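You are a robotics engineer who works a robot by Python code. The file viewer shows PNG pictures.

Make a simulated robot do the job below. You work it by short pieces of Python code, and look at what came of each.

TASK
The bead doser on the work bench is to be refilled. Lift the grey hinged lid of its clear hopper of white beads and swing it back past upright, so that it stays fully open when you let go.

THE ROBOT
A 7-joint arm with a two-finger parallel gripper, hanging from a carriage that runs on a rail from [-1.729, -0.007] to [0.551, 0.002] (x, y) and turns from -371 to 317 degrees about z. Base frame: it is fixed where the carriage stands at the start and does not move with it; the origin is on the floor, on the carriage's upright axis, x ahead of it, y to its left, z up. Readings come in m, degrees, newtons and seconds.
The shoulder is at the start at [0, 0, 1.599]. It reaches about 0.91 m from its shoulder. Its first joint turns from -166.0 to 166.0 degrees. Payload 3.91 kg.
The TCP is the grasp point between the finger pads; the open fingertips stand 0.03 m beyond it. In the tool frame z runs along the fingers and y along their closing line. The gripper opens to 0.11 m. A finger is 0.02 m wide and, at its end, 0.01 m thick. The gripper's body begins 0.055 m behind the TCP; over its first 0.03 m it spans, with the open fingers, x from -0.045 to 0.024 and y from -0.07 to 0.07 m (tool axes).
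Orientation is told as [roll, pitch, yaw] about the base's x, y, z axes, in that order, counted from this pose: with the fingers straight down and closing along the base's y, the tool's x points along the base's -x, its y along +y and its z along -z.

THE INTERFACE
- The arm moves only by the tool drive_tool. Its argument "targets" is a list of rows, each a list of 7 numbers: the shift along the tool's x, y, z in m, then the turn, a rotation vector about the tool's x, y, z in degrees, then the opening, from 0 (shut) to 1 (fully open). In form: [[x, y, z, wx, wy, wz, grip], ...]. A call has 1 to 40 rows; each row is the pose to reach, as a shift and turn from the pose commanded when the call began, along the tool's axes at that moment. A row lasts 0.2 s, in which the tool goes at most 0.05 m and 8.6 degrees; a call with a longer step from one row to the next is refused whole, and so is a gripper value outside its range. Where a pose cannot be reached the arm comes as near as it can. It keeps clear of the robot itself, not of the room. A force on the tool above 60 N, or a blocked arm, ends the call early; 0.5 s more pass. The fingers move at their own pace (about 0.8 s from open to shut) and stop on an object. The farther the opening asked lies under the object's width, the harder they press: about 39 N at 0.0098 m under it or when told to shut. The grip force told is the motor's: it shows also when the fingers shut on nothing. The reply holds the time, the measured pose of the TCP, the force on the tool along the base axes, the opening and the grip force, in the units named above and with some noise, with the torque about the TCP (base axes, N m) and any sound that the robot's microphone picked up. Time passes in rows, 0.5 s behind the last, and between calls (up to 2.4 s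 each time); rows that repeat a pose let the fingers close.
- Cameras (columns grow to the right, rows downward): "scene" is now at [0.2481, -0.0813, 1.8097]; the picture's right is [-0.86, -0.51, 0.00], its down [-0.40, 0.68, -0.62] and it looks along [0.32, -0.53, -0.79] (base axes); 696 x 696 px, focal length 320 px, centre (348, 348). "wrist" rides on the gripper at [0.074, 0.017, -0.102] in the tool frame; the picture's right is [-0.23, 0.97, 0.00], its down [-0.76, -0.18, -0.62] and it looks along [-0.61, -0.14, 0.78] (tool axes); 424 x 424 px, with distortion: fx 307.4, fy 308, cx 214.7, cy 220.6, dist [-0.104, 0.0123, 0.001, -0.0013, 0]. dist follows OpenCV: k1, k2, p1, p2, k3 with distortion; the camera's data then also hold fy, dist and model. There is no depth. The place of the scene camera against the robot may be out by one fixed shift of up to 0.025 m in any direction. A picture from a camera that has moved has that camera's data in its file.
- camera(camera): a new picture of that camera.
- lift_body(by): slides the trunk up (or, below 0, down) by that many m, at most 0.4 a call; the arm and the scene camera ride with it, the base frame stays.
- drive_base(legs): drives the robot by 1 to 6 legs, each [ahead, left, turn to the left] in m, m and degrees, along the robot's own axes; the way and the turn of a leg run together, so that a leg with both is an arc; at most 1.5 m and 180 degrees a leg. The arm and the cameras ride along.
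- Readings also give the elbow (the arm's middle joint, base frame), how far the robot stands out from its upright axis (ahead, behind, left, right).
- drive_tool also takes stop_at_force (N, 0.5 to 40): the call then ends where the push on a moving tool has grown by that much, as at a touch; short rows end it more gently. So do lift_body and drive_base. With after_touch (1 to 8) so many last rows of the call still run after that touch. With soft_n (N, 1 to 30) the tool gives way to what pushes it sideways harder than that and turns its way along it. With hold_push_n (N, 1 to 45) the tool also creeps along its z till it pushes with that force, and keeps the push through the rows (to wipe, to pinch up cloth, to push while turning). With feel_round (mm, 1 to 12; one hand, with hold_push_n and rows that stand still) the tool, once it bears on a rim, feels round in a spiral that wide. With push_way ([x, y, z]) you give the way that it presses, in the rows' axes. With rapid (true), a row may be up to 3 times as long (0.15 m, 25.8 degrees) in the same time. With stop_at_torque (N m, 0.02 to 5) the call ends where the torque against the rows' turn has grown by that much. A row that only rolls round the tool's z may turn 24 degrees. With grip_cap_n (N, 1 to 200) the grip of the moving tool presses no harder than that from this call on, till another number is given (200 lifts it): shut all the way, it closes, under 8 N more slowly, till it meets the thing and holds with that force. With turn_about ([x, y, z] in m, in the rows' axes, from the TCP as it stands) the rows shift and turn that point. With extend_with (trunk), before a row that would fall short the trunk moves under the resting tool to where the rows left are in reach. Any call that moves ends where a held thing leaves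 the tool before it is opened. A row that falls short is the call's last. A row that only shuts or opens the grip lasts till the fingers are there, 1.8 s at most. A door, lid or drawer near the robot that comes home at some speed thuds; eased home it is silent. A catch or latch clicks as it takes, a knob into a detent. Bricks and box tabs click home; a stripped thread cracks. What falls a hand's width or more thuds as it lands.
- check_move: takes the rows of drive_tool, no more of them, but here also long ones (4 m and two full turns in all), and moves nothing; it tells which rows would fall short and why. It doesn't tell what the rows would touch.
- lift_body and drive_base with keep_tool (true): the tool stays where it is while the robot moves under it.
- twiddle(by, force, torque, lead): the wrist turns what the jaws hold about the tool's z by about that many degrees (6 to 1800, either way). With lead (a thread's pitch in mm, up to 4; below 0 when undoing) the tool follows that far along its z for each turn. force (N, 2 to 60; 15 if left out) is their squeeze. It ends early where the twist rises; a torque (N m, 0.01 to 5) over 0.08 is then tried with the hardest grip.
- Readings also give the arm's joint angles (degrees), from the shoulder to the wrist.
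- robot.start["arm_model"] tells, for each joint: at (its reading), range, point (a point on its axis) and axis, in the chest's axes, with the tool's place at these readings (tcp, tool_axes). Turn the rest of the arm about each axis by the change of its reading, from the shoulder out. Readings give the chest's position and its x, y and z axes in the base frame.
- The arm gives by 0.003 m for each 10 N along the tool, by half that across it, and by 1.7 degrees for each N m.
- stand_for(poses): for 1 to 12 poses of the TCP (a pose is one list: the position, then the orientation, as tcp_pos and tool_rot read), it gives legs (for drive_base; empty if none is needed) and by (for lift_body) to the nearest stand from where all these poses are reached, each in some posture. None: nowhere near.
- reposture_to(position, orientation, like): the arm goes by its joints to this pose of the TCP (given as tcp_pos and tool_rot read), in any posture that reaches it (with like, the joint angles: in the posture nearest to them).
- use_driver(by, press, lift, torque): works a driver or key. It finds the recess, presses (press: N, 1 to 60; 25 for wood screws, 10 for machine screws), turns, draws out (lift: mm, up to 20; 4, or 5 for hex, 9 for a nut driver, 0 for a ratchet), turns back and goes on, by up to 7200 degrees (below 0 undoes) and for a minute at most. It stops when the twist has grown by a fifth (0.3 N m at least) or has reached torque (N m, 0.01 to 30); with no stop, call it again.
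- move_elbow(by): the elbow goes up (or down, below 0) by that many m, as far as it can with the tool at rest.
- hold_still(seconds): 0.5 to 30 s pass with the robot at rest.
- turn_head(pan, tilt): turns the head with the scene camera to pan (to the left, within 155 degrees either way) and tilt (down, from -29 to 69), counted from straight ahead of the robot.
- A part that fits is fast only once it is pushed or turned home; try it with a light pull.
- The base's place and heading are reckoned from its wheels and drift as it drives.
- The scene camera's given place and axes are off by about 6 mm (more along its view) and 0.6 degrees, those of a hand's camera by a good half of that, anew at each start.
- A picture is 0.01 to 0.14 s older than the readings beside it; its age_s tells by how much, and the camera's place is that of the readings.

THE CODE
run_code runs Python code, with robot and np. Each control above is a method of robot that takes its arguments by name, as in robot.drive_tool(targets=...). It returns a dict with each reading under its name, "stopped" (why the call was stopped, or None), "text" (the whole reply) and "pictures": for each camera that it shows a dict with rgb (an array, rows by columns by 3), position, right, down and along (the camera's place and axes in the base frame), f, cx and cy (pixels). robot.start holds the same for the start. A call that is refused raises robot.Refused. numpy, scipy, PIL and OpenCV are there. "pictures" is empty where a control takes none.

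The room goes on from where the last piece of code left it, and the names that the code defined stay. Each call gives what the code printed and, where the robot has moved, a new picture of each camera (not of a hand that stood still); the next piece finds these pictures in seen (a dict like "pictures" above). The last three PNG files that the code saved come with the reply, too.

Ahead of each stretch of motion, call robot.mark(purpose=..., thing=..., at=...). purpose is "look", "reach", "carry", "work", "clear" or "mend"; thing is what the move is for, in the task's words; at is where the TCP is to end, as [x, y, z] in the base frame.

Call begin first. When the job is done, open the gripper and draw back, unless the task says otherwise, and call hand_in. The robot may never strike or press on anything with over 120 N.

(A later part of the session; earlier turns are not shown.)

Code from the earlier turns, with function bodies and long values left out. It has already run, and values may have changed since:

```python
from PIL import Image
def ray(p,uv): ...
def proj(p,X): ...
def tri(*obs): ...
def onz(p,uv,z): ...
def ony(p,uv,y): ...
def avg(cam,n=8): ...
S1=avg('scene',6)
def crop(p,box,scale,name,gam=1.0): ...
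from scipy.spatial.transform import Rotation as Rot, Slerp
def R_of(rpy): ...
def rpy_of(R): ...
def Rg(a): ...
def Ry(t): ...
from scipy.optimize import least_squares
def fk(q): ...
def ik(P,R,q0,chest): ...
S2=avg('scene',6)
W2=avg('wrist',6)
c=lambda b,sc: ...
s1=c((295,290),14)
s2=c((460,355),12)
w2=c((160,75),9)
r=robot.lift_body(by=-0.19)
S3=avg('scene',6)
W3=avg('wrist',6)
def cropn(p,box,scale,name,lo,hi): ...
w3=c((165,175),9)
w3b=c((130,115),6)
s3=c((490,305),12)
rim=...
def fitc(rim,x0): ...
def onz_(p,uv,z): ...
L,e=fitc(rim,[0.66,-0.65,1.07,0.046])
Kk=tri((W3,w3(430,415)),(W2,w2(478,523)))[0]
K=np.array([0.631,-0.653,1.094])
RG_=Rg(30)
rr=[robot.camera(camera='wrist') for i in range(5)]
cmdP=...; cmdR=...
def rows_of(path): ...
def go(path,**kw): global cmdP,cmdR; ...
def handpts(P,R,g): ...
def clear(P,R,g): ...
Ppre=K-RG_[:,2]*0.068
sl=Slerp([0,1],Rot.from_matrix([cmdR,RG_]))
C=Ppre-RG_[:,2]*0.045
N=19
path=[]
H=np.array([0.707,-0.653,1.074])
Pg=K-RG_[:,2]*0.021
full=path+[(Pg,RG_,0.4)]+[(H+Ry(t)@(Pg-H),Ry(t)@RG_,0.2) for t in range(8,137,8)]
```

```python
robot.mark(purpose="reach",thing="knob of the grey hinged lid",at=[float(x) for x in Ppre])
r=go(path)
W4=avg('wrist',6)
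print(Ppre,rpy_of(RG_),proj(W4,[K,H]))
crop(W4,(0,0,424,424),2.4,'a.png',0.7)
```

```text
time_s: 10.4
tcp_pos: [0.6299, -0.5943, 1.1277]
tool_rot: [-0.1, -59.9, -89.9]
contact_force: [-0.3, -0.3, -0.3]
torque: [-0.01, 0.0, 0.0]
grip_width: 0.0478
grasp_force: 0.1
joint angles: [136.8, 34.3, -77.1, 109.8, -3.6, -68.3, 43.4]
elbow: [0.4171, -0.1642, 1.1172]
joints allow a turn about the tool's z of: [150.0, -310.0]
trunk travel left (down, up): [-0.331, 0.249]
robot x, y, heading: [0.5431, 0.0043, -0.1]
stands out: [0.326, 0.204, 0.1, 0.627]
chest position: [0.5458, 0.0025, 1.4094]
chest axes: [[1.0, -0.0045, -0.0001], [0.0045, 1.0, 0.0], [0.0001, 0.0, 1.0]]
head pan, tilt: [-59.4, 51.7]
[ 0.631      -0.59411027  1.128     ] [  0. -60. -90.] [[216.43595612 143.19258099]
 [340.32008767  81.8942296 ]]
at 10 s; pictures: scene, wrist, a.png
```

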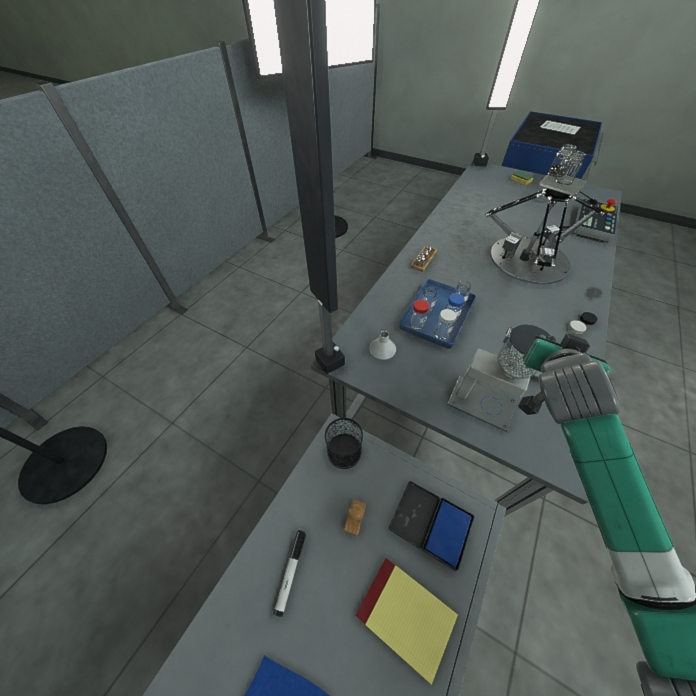

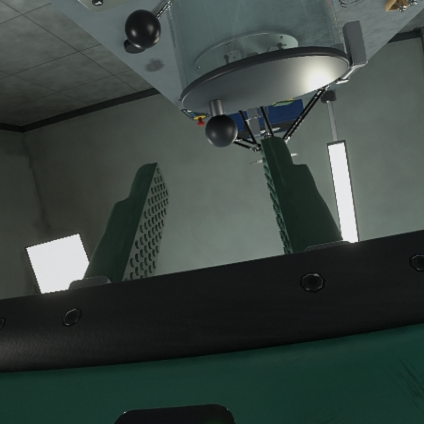

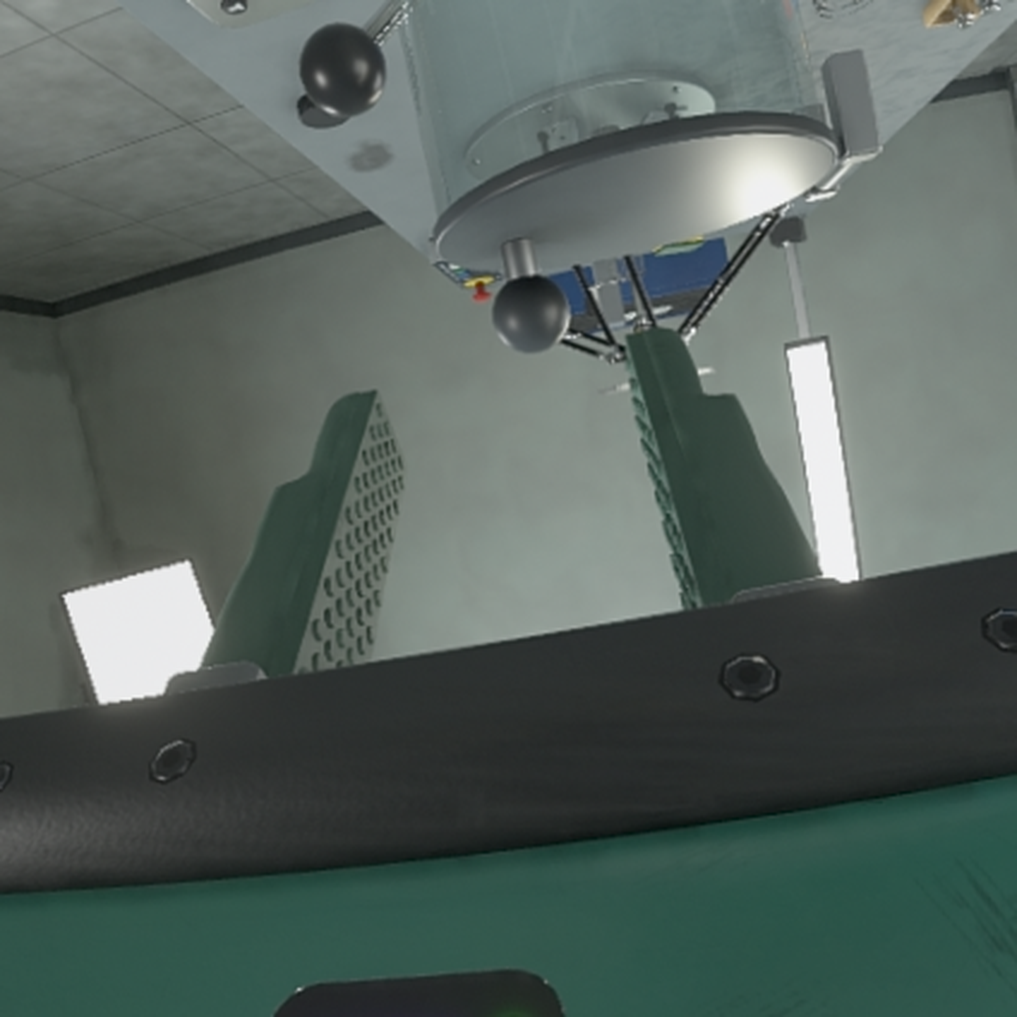

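```python
crop(W4,(305,10,385,100),11,'a.png',0.7)
crop(W4,(120,0,380,210),4,'b.png',0.6)
im=Image.new('RGB',(1200,600))
for i,b in enumerate([(65,165,125,225),(315,110,375,170)]):
    im.paste(Image.fromarray((255*(W3['rgb']/255)**0.7).astype('uint8')).crop(b).resize((600,600),Image.LANCZOS),(600*i,0))
im.save('c.png')
print({k:v for k,v in W4.items() if k!='rgb'})
```

```text
{'position': array([ 0.6475, -0.469 ,  1.1137]), 'right': array([ 0.9741, -0.1139,  0.1952]), 'down': array([-0.1759,  0.1596,  0.9714]), 'along': array([-0.1418, -0.9806,  0.1355]), 'f': 307.4, 'cx': 214.7, 'cy': 220.6, 'fy': 308.0, 'dist': array([-0.104 ,  0.0123,  0.001 , -0.0013,  0.    ]), 'model': 'radial', 'age_s': 0.029}
at 10 s; pictures: a.png, b.png, c.png
```

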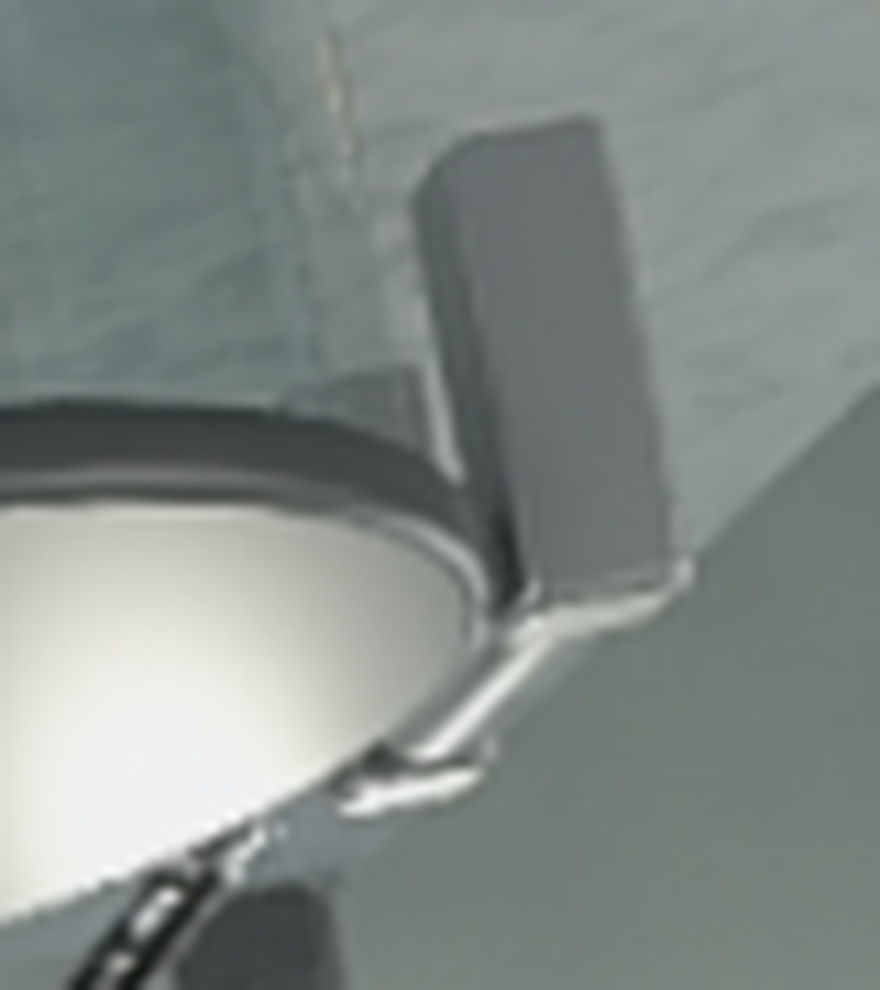

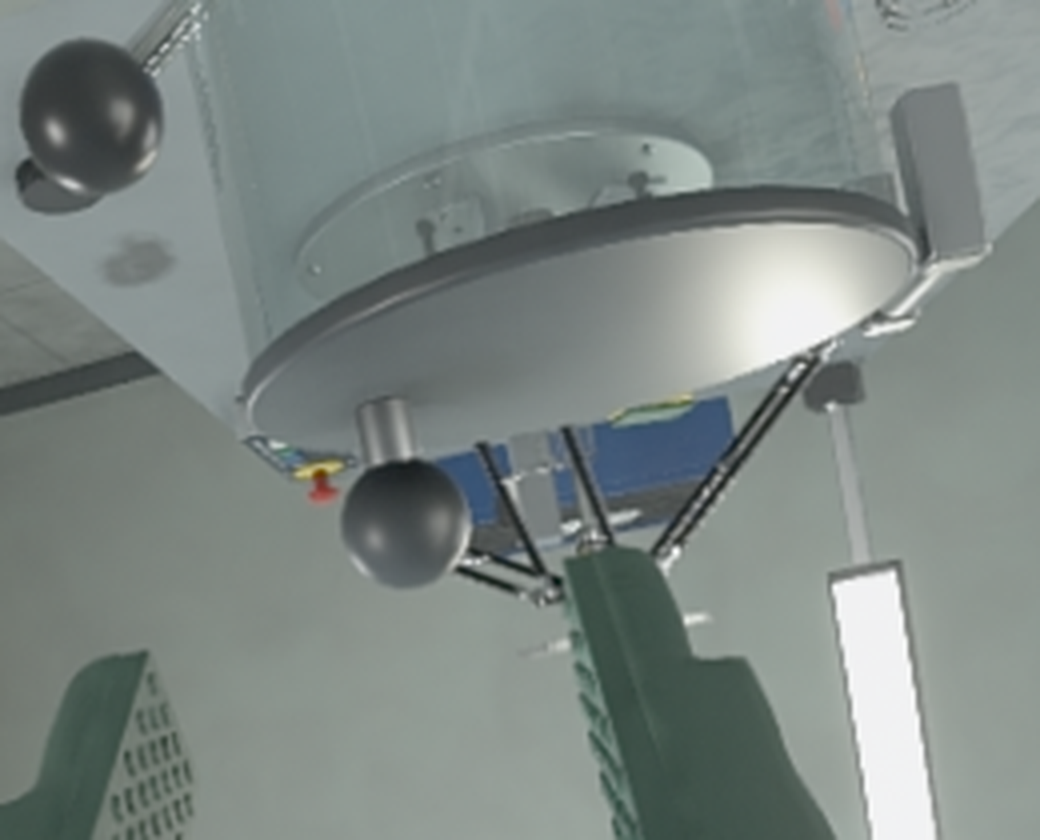

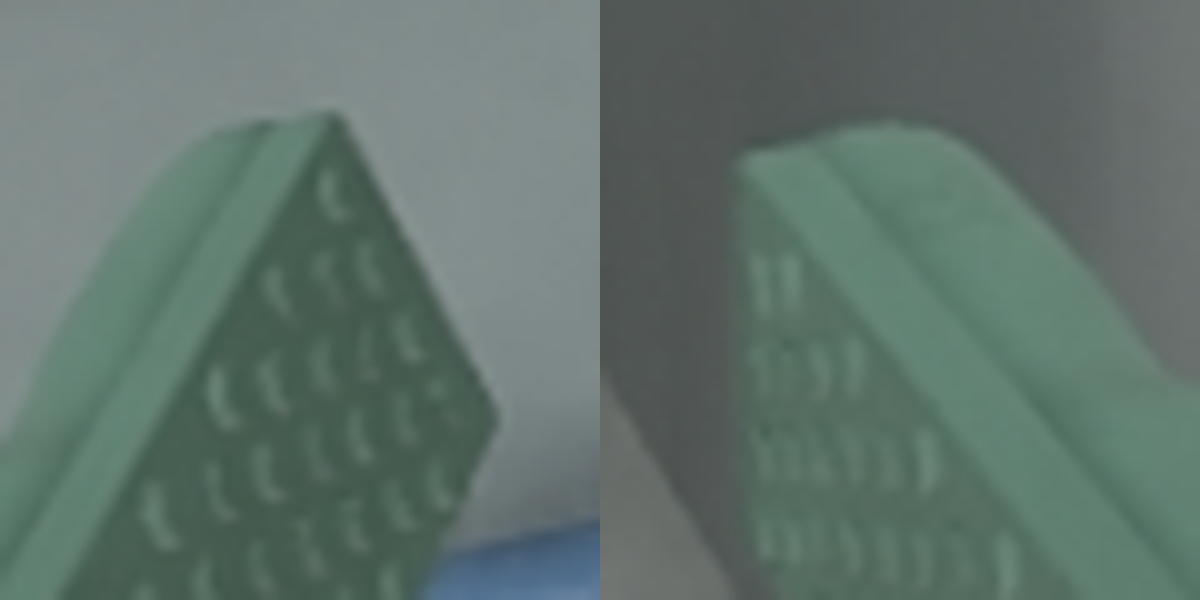

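```python
w4=c((120,0),4);w4a=c((305,10),11)
print('knob',tri((W3,w3(430,415)),(W2,w2(478,523)),(W4,w4(406,523))))
print('lever',tri((W3,w3b(122,133)),(W2,w2(100,117)),(W4,w4(91,118))))
def Cm(p): return np.stack([p['right'],p['down'],p['along']],1)
Rt4=R_of(r['tool_rot']);Pt4=np.array(r['tcp_pos'])
Rc=Rt4.T@Cm(W4);pc=Rt4.T@(W4['position']-Pt4);print(pc,Rc.T)
WT=dict(W4);WT.update(position=pc,right=Rc[:,0],down=Rc[:,1],along=Rc[:,2])
def corr(p,d):
    q=dict(p);C=Cm(p);q['position']=p['position']+C@d[:3];C=C@Rot.from_rotvec(d[3:6]).as_matrix()
    q.update(right=C[:,0],down=C[:,1],along=C[:,2]);return q
tips=[((0.01,-0.055,0.03),(98.5,176)),((-0.01,-0.055,0.03),(115,206.5)),((0.01,0.055,0.03),(328.7,125.5)),((0.01,-0.0239,0.03),w4(149,650)),((0.01,0.0239,0.03),w4(564,560)),((-0.01,-0.0239,0.03),w4(195,770))]
print([ (proj(WT,X)[0]-uv).round(1) for X,uv in tips])
obsK=[(W3,w3(430,415)),(W2,w2(478,523)),(W4,w4(406,523))];obsL=[(W3,w3b(122,133)),(W2,w2(100,117)),(W4,w4(91,118))]
rim4=rim+[(W4,w4(*u)) for u in [(248,412),(915,262),(570,238),(400,296),(750,215),(600,414),(800,355),(450,446)]]
def f(x,usetips):
    d=x[:6];res=list(d[:3]/0.004)+list(d[3:]/np.radians(0.35))
    for p,uv in obsK: res+=list((proj(corr(p,d),x[6:9])[0]-uv)/0.7)
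    for p,uv in obsL: res+=list((proj(corr(p,d),x[9:12])[0]-uv)/0.7)
    for p,uv in rim4: res.append((np.linalg.norm(onz_(corr(p,d),uv,x[14])[:2]-x[12:14])-x[15])/0.002)
    if usetips:
        for X,uv in tips: res+=list((proj(corr(WT,d),X)[0]-uv)/2)
    return res
for ut in (0,1):
    o=least_squares(f,np.r_[np.zeros(6),K,0.584,-0.708,0.998,L],args=(ut,),x_scale=0.001)
    x=o.x;print(x[:3].round(4),np.degrees(x[3:6]).round(2),'K',x[6:9].round(4),'lever',x[9:12].round(4),'lid',x[12:].round(4),o.cost)
    d=x[:6];q=corr(W4,d)
    print('lug near',[ony(q,w4a(*u),x[13]+0.0175) for u in [(535,600),(680,575),(460,140),(600,115)]])
    print('pin',[ony(q,w4a(*u),x[13]) for u in [(440,690),(545,690)]],[onz(corr(W2,d),w2(*u),x[14]) for u in [(590,878),(595,908)]])
    print('knob dia',128/4/307.4*((x[6:9]-q['position'])@q['along']))
```

```text
knob (array([ 0.6349, -0.6543,  1.0875]), [0.001, 0.0013, 0.0004])
lever (array([ 0.5866, -0.7105,  0.989 ]), [0.0009, 0.001, 0.0002])
[ 0.07493591  0.01764174 -0.10138653] [[-0.22685217  0.97390193  0.00041679]
 [-0.76021313 -0.17671263 -0.62520362]
 [-0.60888458 -0.14214933  0.78044666]]
[array([4.9, 4.9]), array([4.5, 5.3]), array([-1.9,  8.6]), array([4.4, 5.5]), array([-1.3,  7.4]), array([5.5, 8.5])]
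[0.0007 0.0016 0.0039] [-0.08  0.24 -0.02] K [ 0.6362 -0.6524  1.0908] lever [ 0.5891 -0.7072  0.9954] lid [ 0.6631 -0.6515  1.0731  0.0467] 4.063554671685928
lug near [array([ 0.7081, -0.634 ,  1.0742]), array([ 0.7148, -0.634 ,  1.0742]), array([ 0.7086, -0.634 ,  1.0533]), array([ 0.715 , -0.634 ,  1.0533])]
pin [array([ 0.7093, -0.6515,  1.0732]), array([ 0.7144, -0.6515,  1.0741])] [array([ 0.7084, -0.6507,  1.0731]), array([ 0.7143, -0.651 ,  1.0731])]
knob dia 0.018161617670515436
[0.0004 0.0025 0.0049] [0.05 0.25 0.02] K [ 0.6358 -0.6526  1.0915] lever [ 0.589  -0.707   0.9963] lid [ 0.6628 -0.6517  1.0738  0.0465] 7.2786701479469125
lug near [array([ 0.7075, -0.6342,  1.075 ]), array([ 0.7141, -0.6342,  1.075 ]), array([ 0.708 , -0.6342,  1.0542]), array([ 0.7144, -0.6342,  1.0542])]
pin [array([ 0.7087, -0.6517,  1.0739]), array([ 0.7138, -0.6517,  1.0749])] [array([ 0.708 , -0.6508,  1.0738]), array([ 0.7138, -0.6511,  1.0738])]
knob dia 0.018094889290195263
at 10 s; pictures: none, as the robot has not moved
```

```python
K=np.array([0.636,-0.6523,1.0912]);H=np.array([0.7112,-0.652,1.072]);dcal=d.copy()
cmdP=np.array([0.6304,-0.5942,1.1277])
Pg=K-RG_[:,2]*0.022
robot.mark(purpose="reach",thing="knob of the grey hinged lid",at=[float(x) for x in Pg])
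path=[]
for i in range(1,7):
    u=i/6;u=u*u*(3-2*u);path.append((cmdP+(Pg-cmdP)*u,RG_,0.42-0.12*u))
path.append((Pg,RG_,0.0))
r=go(path,grip_cap_n=10)
W5=avg('wrist',4)
crop(W5,(110,40,424,290),3.2,'a.png',0.6)
print(Pg,proj(corr(W5,dcal),[K,H]))
```

```text
time_s: 13.2
tcp_pos: [0.6369, -0.6335, 1.1016]
tool_rot: [-0.3, -59.8, -89.9]
contact_force: [-2.4, 1.2, 1.0]
torque: [0.03, 0.02, -0.02]
grip_width: 0.0183
grasp_force: 10.7
joint angles: [130.3, 36.6, -73.4, 99.4, -3.9, -62.4, 45.9]
elbow: [0.4288, -0.1878, 1.1292]
joints allow a turn about the tool's z of: [150.0, -310.0]
trunk travel left (down, up): [-0.331, 0.249]
robot x, y, heading: [0.5431, 0.0043, -0.1]
stands out: [0.326, 0.196, 0.1, 0.666]
chest position: [0.5456, 0.0026, 1.4094]
chest axes: [[1.0, -0.0047, -0.0003], [0.0047, 1.0, 0.0001], [0.0003, -0.0001, 1.0]]
head pan, tilt: [-59.4, 51.7]
[ 0.636      -0.63324744  1.1022    ] [[212.06019547 174.3766948 ]
 [372.05076072  98.41203687]]
at 13 s; pictures: scene, wrist, a.png
```

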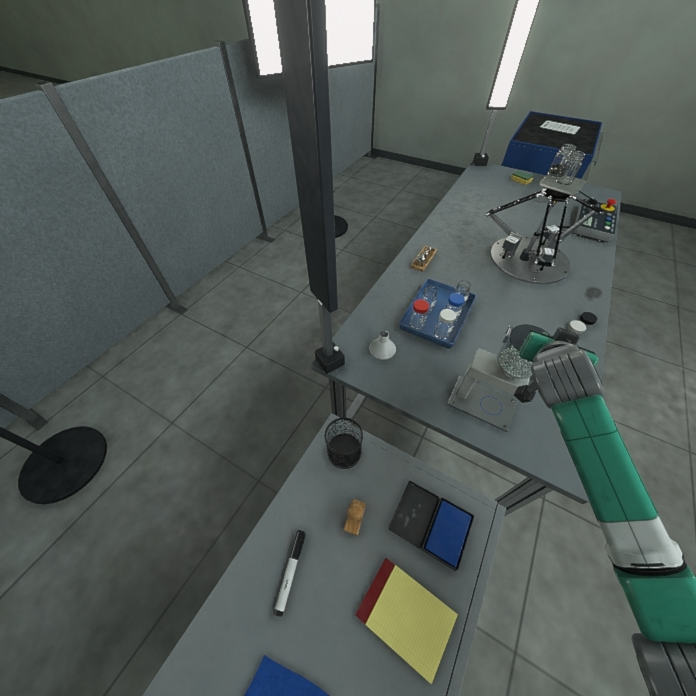

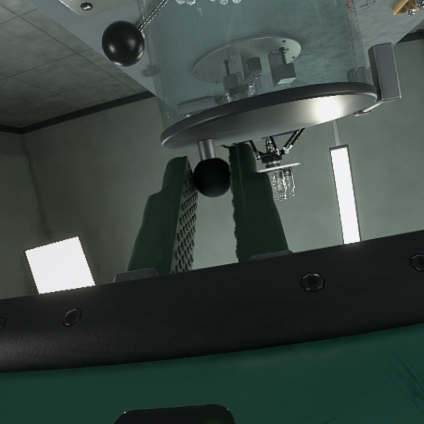

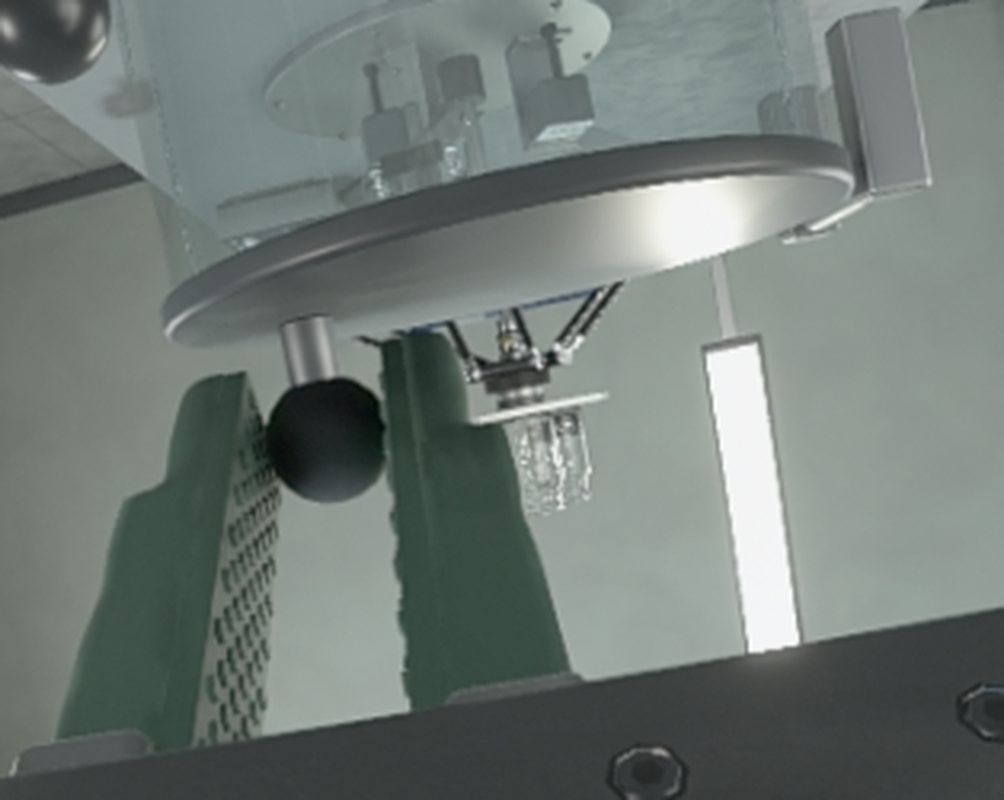

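```python
cmdP=cmdP+np.array([0.0004,0,0])
def arc(t,g=0.0): return (H+Ry(t)@(Pg-H),Ry(t)@RG_,g)
robot.mark(purpose="work",thing="grey hinged lid",at=[float(x) for x in arc(92)[0]])
r=go([arc(t) for t in [1.5,4]+list(np.linspace(7.5,92,24))],stop_at_force=10)
W6=avg('wrist',4)
crop(W6,(110,0,424,290),3.2,'a.png',0.6)
print(arc(92)[0],proj(corr(W6,dcal),[H+Ry(92)@(K-H),H]))
```

```text
time_s: 19.1
tcp_pos: [0.7458, -0.6321, 1.1482]
tool_rot: [-91.7, 1.7, -30.1]
contact_force: [0.1, 1.0, 3.5]
torque: [-0.13, 0.17, -0.01]
grip_width: 0.0183
grasp_force: 9.8
joint angles: [96.3, 61.1, -95.0, 72.1, -25.9, -100.1, 11.0]
elbow: [0.5489, -0.3118, 1.2318]
joints allow a turn about the tool's z of: [180.0, -220.0]
trunk travel left (down, up): [-0.331, 0.249]
robot x, y, heading: [0.5431, 0.0043, -0.1]
stands out: [0.364, 0.094, 0.094, 0.665]
chest position: [0.546, 0.0024, 1.4093]
chest axes: [[1.0, -0.0046, 0.0001], [0.0046, 1.0, -0.0002], [-0.0001, 0.0002, 1.0]]
head pan, tilt: [-59.4, 51.7]
[ 0.74400605 -0.63324744  1.14610023] [[215.50364032 173.49621124]
 [377.35202633  97.03450814]]
at 19 s; pictures: scene, wrist, a.png
```

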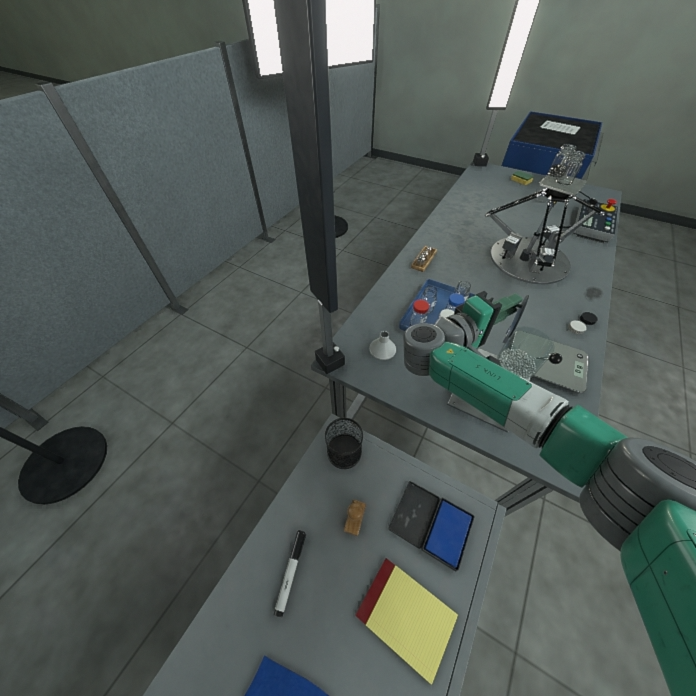

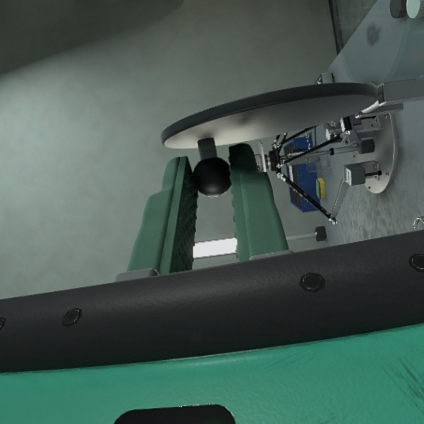

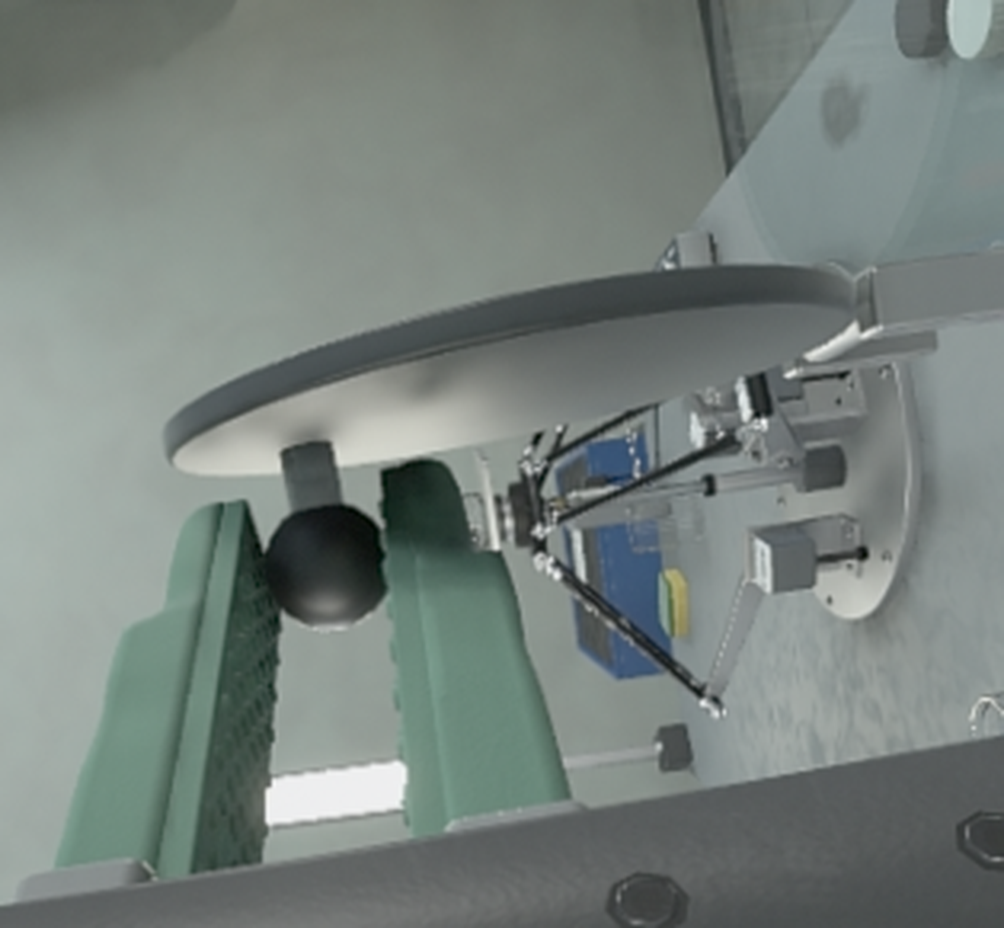

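```python
ts=np.arange(93.2,135,1.2)
path=[arc(t) for t in ts]
print(robot.check_move(targets=rows_of(path))['text'])
robot.mark(purpose="work",thing="grey hinged lid",at=[float(x) for x in arc(115)[0]])
r=go(path,stop_at_force=3)
print(r['stopped'],Rot.from_matrix(R_of(r['tool_rot'])@RG_.T).as_rotvec(degrees=True))
W7=avg('wrist',4)
crop(W7,(110,0,424,290),3.2,'a.png',0.6)
```

```text
every row is in reach
time_s: 20.9
tcp_pos: [0.753, -0.6328, 1.1441]
tool_rot: [-94.3, 6.6, -30.2]
contact_force: [-0.1, 2.8, 2.5]
torque: [-0.05, 0.05, 0.01]
grip_width: 0.0183
grasp_force: 9.3
joint angles: [94.4, 61.4, -96.7, 69.2, -26.9, -100.2, 8.3]
elbow: [0.5572, -0.3097, 1.2362]
joints allow a turn about the tool's z of: [180.0, -210.0]
trunk travel left (down, up): [-0.332, 0.248]
robot x, y, heading: [0.5431, 0.0043, -0.1]
stands out: [0.371, 0.094, 0.094, 0.665]
chest position: [0.546, 0.0026, 1.4094]
chest axes: [[1.0, -0.0045, 0.0001], [0.0045, 1.0, 0.0001], [-0.0001, -0.0001, 1.0]]
head pan, tilt: [-59.4, 51.7]
stopped in row 6: the force on the tool changed by as much as was asked; the commanded pose now lies on the row's line, as far along as the tool got
stopped in row 6: the force on the tool changed by as much as was asked; the commanded pose now lies on the row's line, as far along as the tool got [-0.36463648 97.86099304 -0.28783983]
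at 21 s; pictures: scene, wrist, a.png
```

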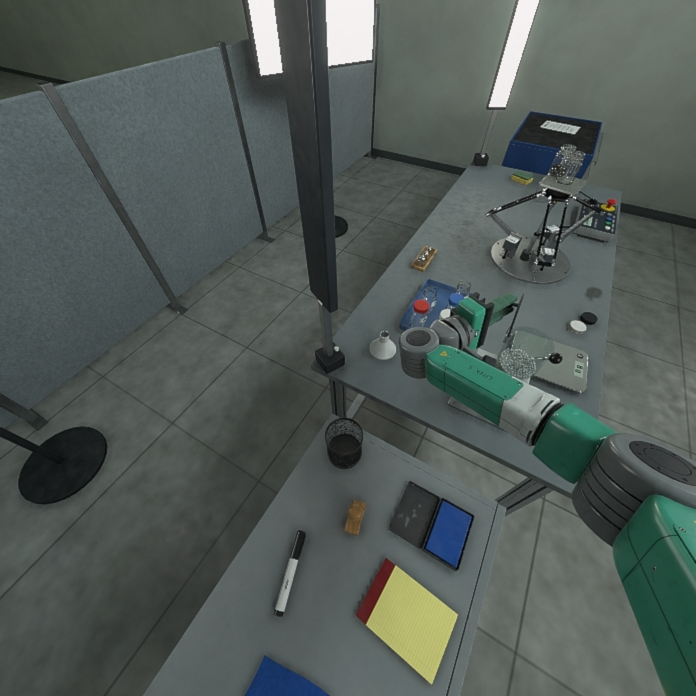

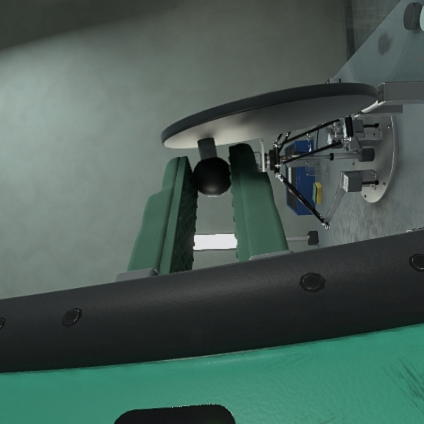

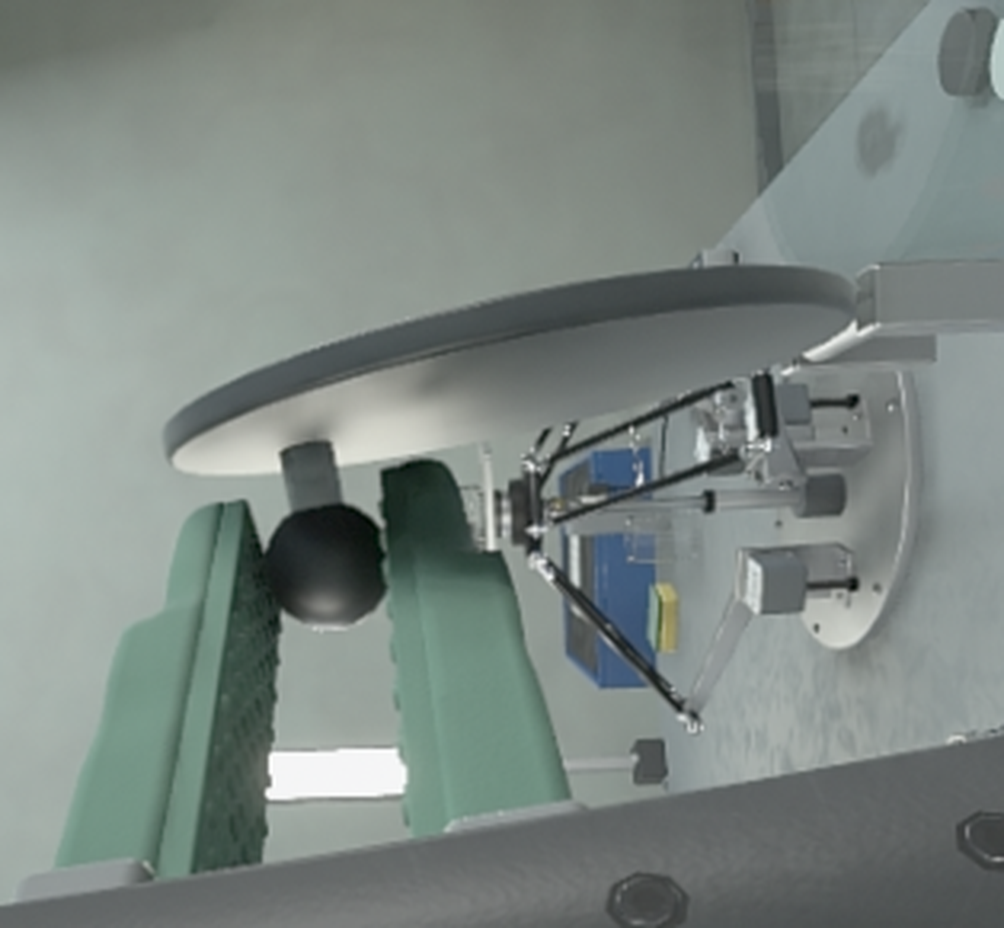

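```python
cmdP,cmdR,_=arc(98)
path=[arc(t) for t in np.arange(99.2,136,1.2)]
r=go(path,stop_at_force=6)
print(r['stopped'],Rot.from_matrix(R_of(r['tool_rot'])@RG_.T).as_rotvec(degrees=True))
W8=avg('wrist',4)
crop(W8,(110,0,424,290),3.2,'a.png',0.6)
```

```text
time_s: 22.6
tcp_pos: [0.7577, -0.6313, 1.1391]
tool_rot: [-97.3, 11.5, -30.6]
contact_force: [2.5, 0.5, 4.4]
torque: [-0.09, 0.05, 0.03]
grip_width: 0.0186
grasp_force: 9.5
joint angles: [92.6, 61.6, -98.6, 66.3, -27.9, -100.3, 5.6]
elbow: [0.5639, -0.3109, 1.2372]
joints allow a turn about the tool's z of: [180.0, -210.0]
trunk travel left (down, up): [-0.332, 0.248]
robot x, y, heading: [0.5431, 0.0043, -0.1]
stands out: [0.376, 0.094, 0.094, 0.665]
chest position: [0.5462, 0.0024, 1.4093]
chest axes: [[1.0, -0.0046, 0.0003], [0.0046, 1.0, -0.0002], [-0.0003, 0.0002, 1.0]]
head pan, tilt: [-59.4, 51.7]
stopped in row 6: the force on the tool changed by as much as was asked; the commanded pose now lies on the row's line, as far along as the tool got
stopped in row 6: the force on the tool changed by as much as was asked; the commanded pose now lies on the row's line, as far along as the tool got [ -0.50544078 103.5855136   -0.28564415]
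at 23 s; pictures: scene, wrist, a.png
```

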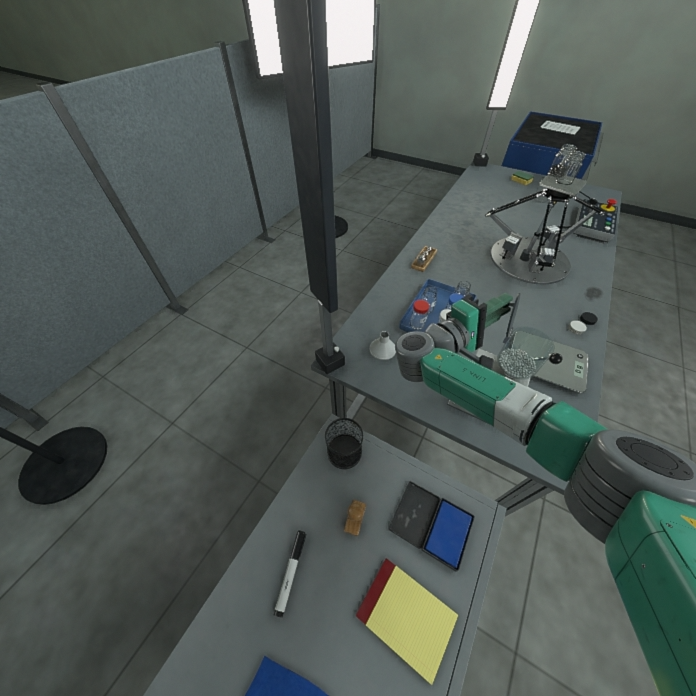

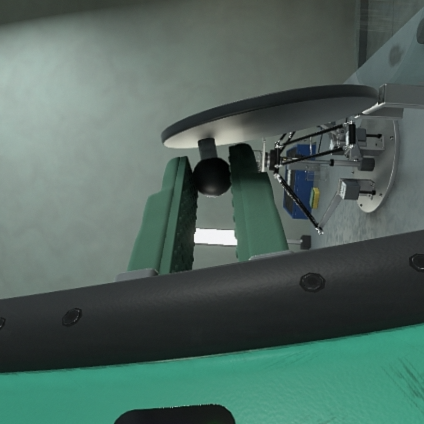

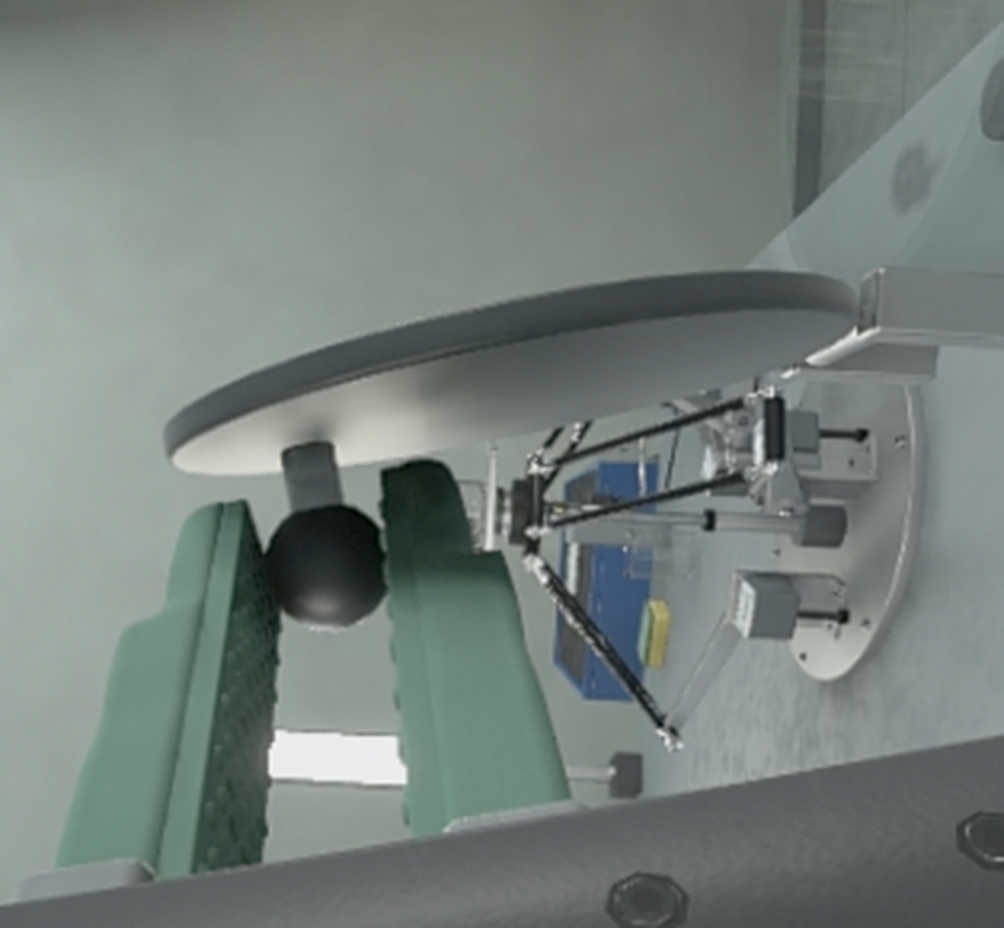

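```python
def comps(r):
    t=Rot.from_matrix(R_of(r['tool_rot'])@RG_.T).as_rotvec(degrees=True)[1]
    e=Ry(t)@((K-H)*[1,0,1]);e/=np.linalg.norm(e);tn=np.cross([0,1,0],e);F=np.array(r['contact_force'])-[0,0,-0.6]
    B=np.array(r['tcp_pos'])+R_of(r['tool_rot'])[:,2]*0.022-H
    return dict(hand=round(t,1),ball=round(np.degrees(np.arctan2(B[2],-B[0]))-14.3,1),rad=round(np.hypot(B[0],B[2]),4),Fr=round(F@e,1),Ft=round(F@tn,1),Fy=F[1]),e
cc,e=comps(r);print(cc)
cmdP,cmdR,_=arc(103.6)
path=[(arc(t)[0]+e*0.0005*u,arc(t)[1],0.0) for t,u in [(104.1,.5),(104.6,1)]]
r=go(path);print(comps(r)[0])
W9=avg('wrist',4)
crop(W9,(110,0,424,290),3.2,'a.png',0.6)
```

```text
{'hand': np.float64(103.6), 'ball': np.float64(102.9), 'rad': np.float64(0.0785), 'Fr': np.float64(5.6), 'Ft': np.float64(-0.1), 'Fy': np.float64(0.5)}
time_s: 23.0
tcp_pos: [0.7608, -0.6323, 1.138]
tool_rot: [-97.9, 12.6, -30.7]
contact_force: [4.6, 2.4, 5.9]
torque: [-0.16, 0.07, 0.0]
grip_width: 0.0186
grasp_force: 9.9
joint angles: [92.3, 61.7, -98.9, 65.7, -28.1, -100.4, 4.9]
elbow: [0.5703, -0.3097, 1.2342]
joints allow a turn about the tool's z of: [180.0, -210.0]
trunk travel left (down, up): [-0.332, 0.248]
robot x, y, heading: [0.5431, 0.0043, -0.1]
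stands out: [0.377, 0.094, 0.094, 0.665]
chest position: [0.5474, 0.0023, 1.4091]
chest axes: [[1.0, -0.0044, 0.0005], [0.0044, 1.0, -0.0001], [-0.0005, 0.0001, 1.0]]
head pan, tilt: [-59.4, 51.7]
{'hand': np.float64(104.8), 'ball': np.float64(105.2), 'rad': np.float64(0.0792), 'Fr': np.float64(7.9), 'Ft': np.float64(0.9), 'Fy': np.float64(2.4)}
at 23 s; pictures: scene, wrist, a.png
```

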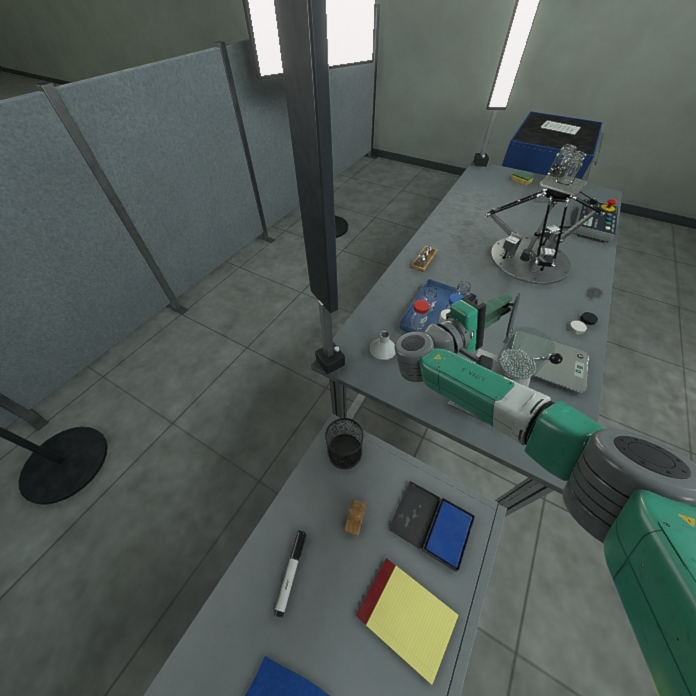

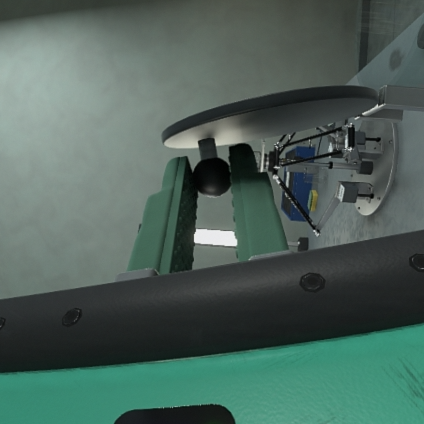

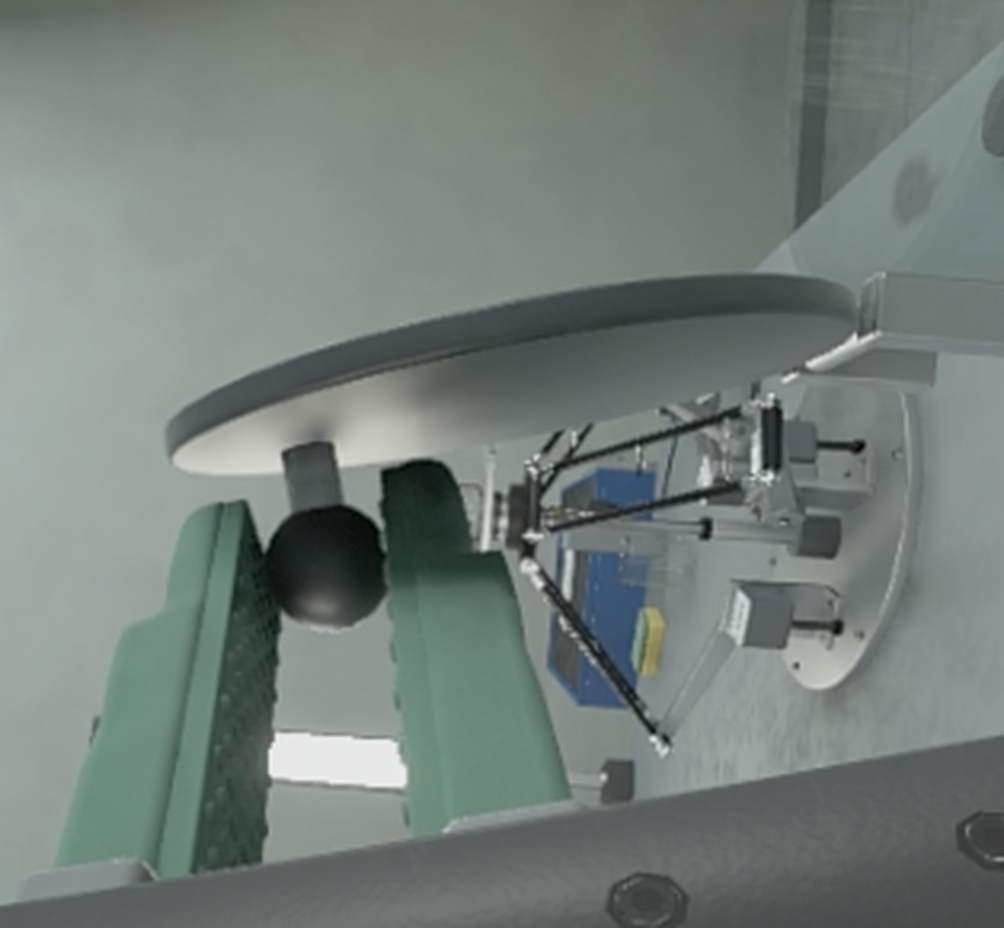

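```python
r=robot.hold_still(seconds=0.5);print(r['text']);print(comps(r)[0])
for q in ([130.3,36.6,-73.4,99.4,-3.9,-62.4,45.9],[96.3,61.1,-95.0,72.1,-25.9,-100.1,11.0],[94.4,61.4,-96.7,69.2,-26.9,-100.2,8.3],[92.6,61.6,-98.6,66.3,-27.9,-100.3,5.6],[92.3,61.7,-98.9,65.7,-28.1,-100.4,4.9],r['joint angles']):
    p,R,_=fk(np.array(q));B=p+R[:,2]*0.022+[0.546,0.0025,1.4093];print(B.round(4),np.hypot(*(B-H)[[0,2]]).round(4),Rot.from_matrix(R@RG_.T).as_rotvec(degrees=True).round(1))
```

```text
time_s: 23.5
tcp_pos: [0.7608, -0.6323, 1.138]
tool_rot: [-98.0, 12.7, -30.7]
contact_force: [3.8, 2.9, 4.9]
mean force: [3.1, 3.46, 6.38]
torque: [-0.14, 0.06, 0.03]
grip_width: 0.0186
grasp_force: 10.0
joint angles: [92.3, 61.7, -99.0, 65.7, -28.2, -100.3, 4.9]
elbow: [0.5703, -0.3097, 1.2342]
trunk travel left (down, up): [-0.332, 0.248]
robot x, y, heading: [0.5431, 0.0043, -0.1]
stands out: [0.377, 0.094, 0.094, 0.665]
chest position: [0.5474, 0.0023, 1.4091]
chest axes: [[1.0, -0.0045, 0.0006], [0.0045, 1.0, 0.0], [-0.0006, 0.0, 1.0]]
head pan, tilt: [-59.4, 51.7]
{'hand': np.float64(105.0), 'ball': np.float64(105.2), 'rad': np.float64(0.0793), 'Fr': np.float64(6.7), 'Ft': np.float64(0.6), 'Fy': np.float64(2.9)}
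[ 0.6396 -0.6515  1.0904] 0.0739 [0.2 0.1 0.1]
[ 0.737  -0.6508  1.1483] 0.0805 [-0.5 92.3 -0.3]
[ 0.7444 -0.6508  1.1452] 0.0804 [-0.6 97.9 -0.1]
[ 0.751  -0.6503  1.1416] 0.0802 [ -0.7 103.6  -0. ]
[ 0.7512 -0.6508  1.1421] 0.0807 [ -0.6 104.8  -0.2]
[ 0.7517 -0.6508  1.142 ] 0.0808 [ -0.8 105.   -0.1]
at 24 s; pictures: scene, wrist
```

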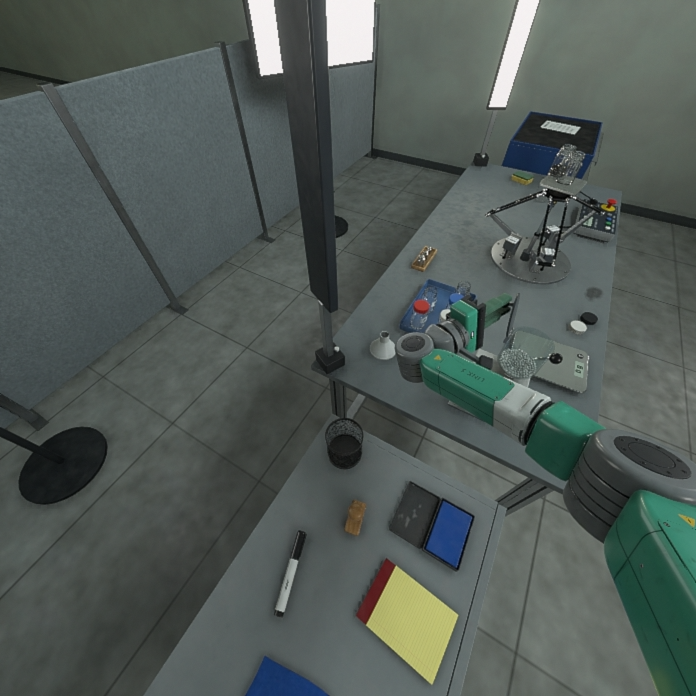

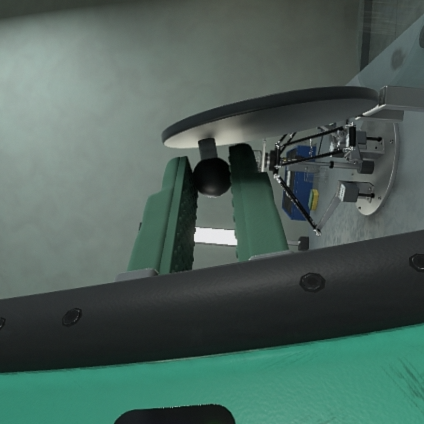

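```python
P1,R1=cmdP.copy(),cmdR.copy();cc,e=comps(r)
path=[]
for i,t in enumerate(np.arange(1.0,30,1.0)):
    u=min(1,(i+1)/4)
    path.append((H+Ry(t)@(P1+u*(e*0.0005+np.array([0,0.0003,0]))-H),Ry(t)@R1,0.0))
r=go(path,stop_at_force=9);print(comps(r)[0])
W10=avg('wrist',4)
crop(W10,(110,0,424,290),3.2,'a.png',0.6)
```

```text
time_s: 26.1
tcp_pos: [0.7677, -0.633, 1.134]
tool_rot: [-102.8, 20.1, -32.5]
contact_force: [0.3, 0.1, 0.0]
torque: [-0.12, 0.02, 0.01]
grip_width: 0.0184
grasp_force: 9.4
joint angles: [89.5, 61.9, -101.7, 60.9, -29.4, -100.3, 0.5]
elbow: [0.5818, -0.306, 1.2347]
joints allow a turn about the tool's z of: [180.0, -200.0]
trunk travel left (down, up): [-0.332, 0.248]
robot x, y, heading: [0.5432, 0.0043, -0.1]
stands out: [0.381, 0.094, 0.094, 0.665]
chest position: [0.547, 0.0024, 1.409]
chest axes: [[1.0, -0.0044, 0.0001], [0.0044, 1.0, 0.0001], [-0.0001, -0.0001, 1.0]]
head pan, tilt: [-59.4, 51.7]
stopped in row 10: the force on the tool changed by as much as was asked; the commanded pose now lies on the row's line, as far along as the tool got
{'hand': np.float64(113.7), 'ball': np.float64(110.6), 'rad': np.float64(0.0811), 'Fr': np.float64(0.7), 'Ft': np.float64(-0.1), 'Fy': np.float64(0.1)}
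at 26 s; pictures: scene, wrist, a.png
```

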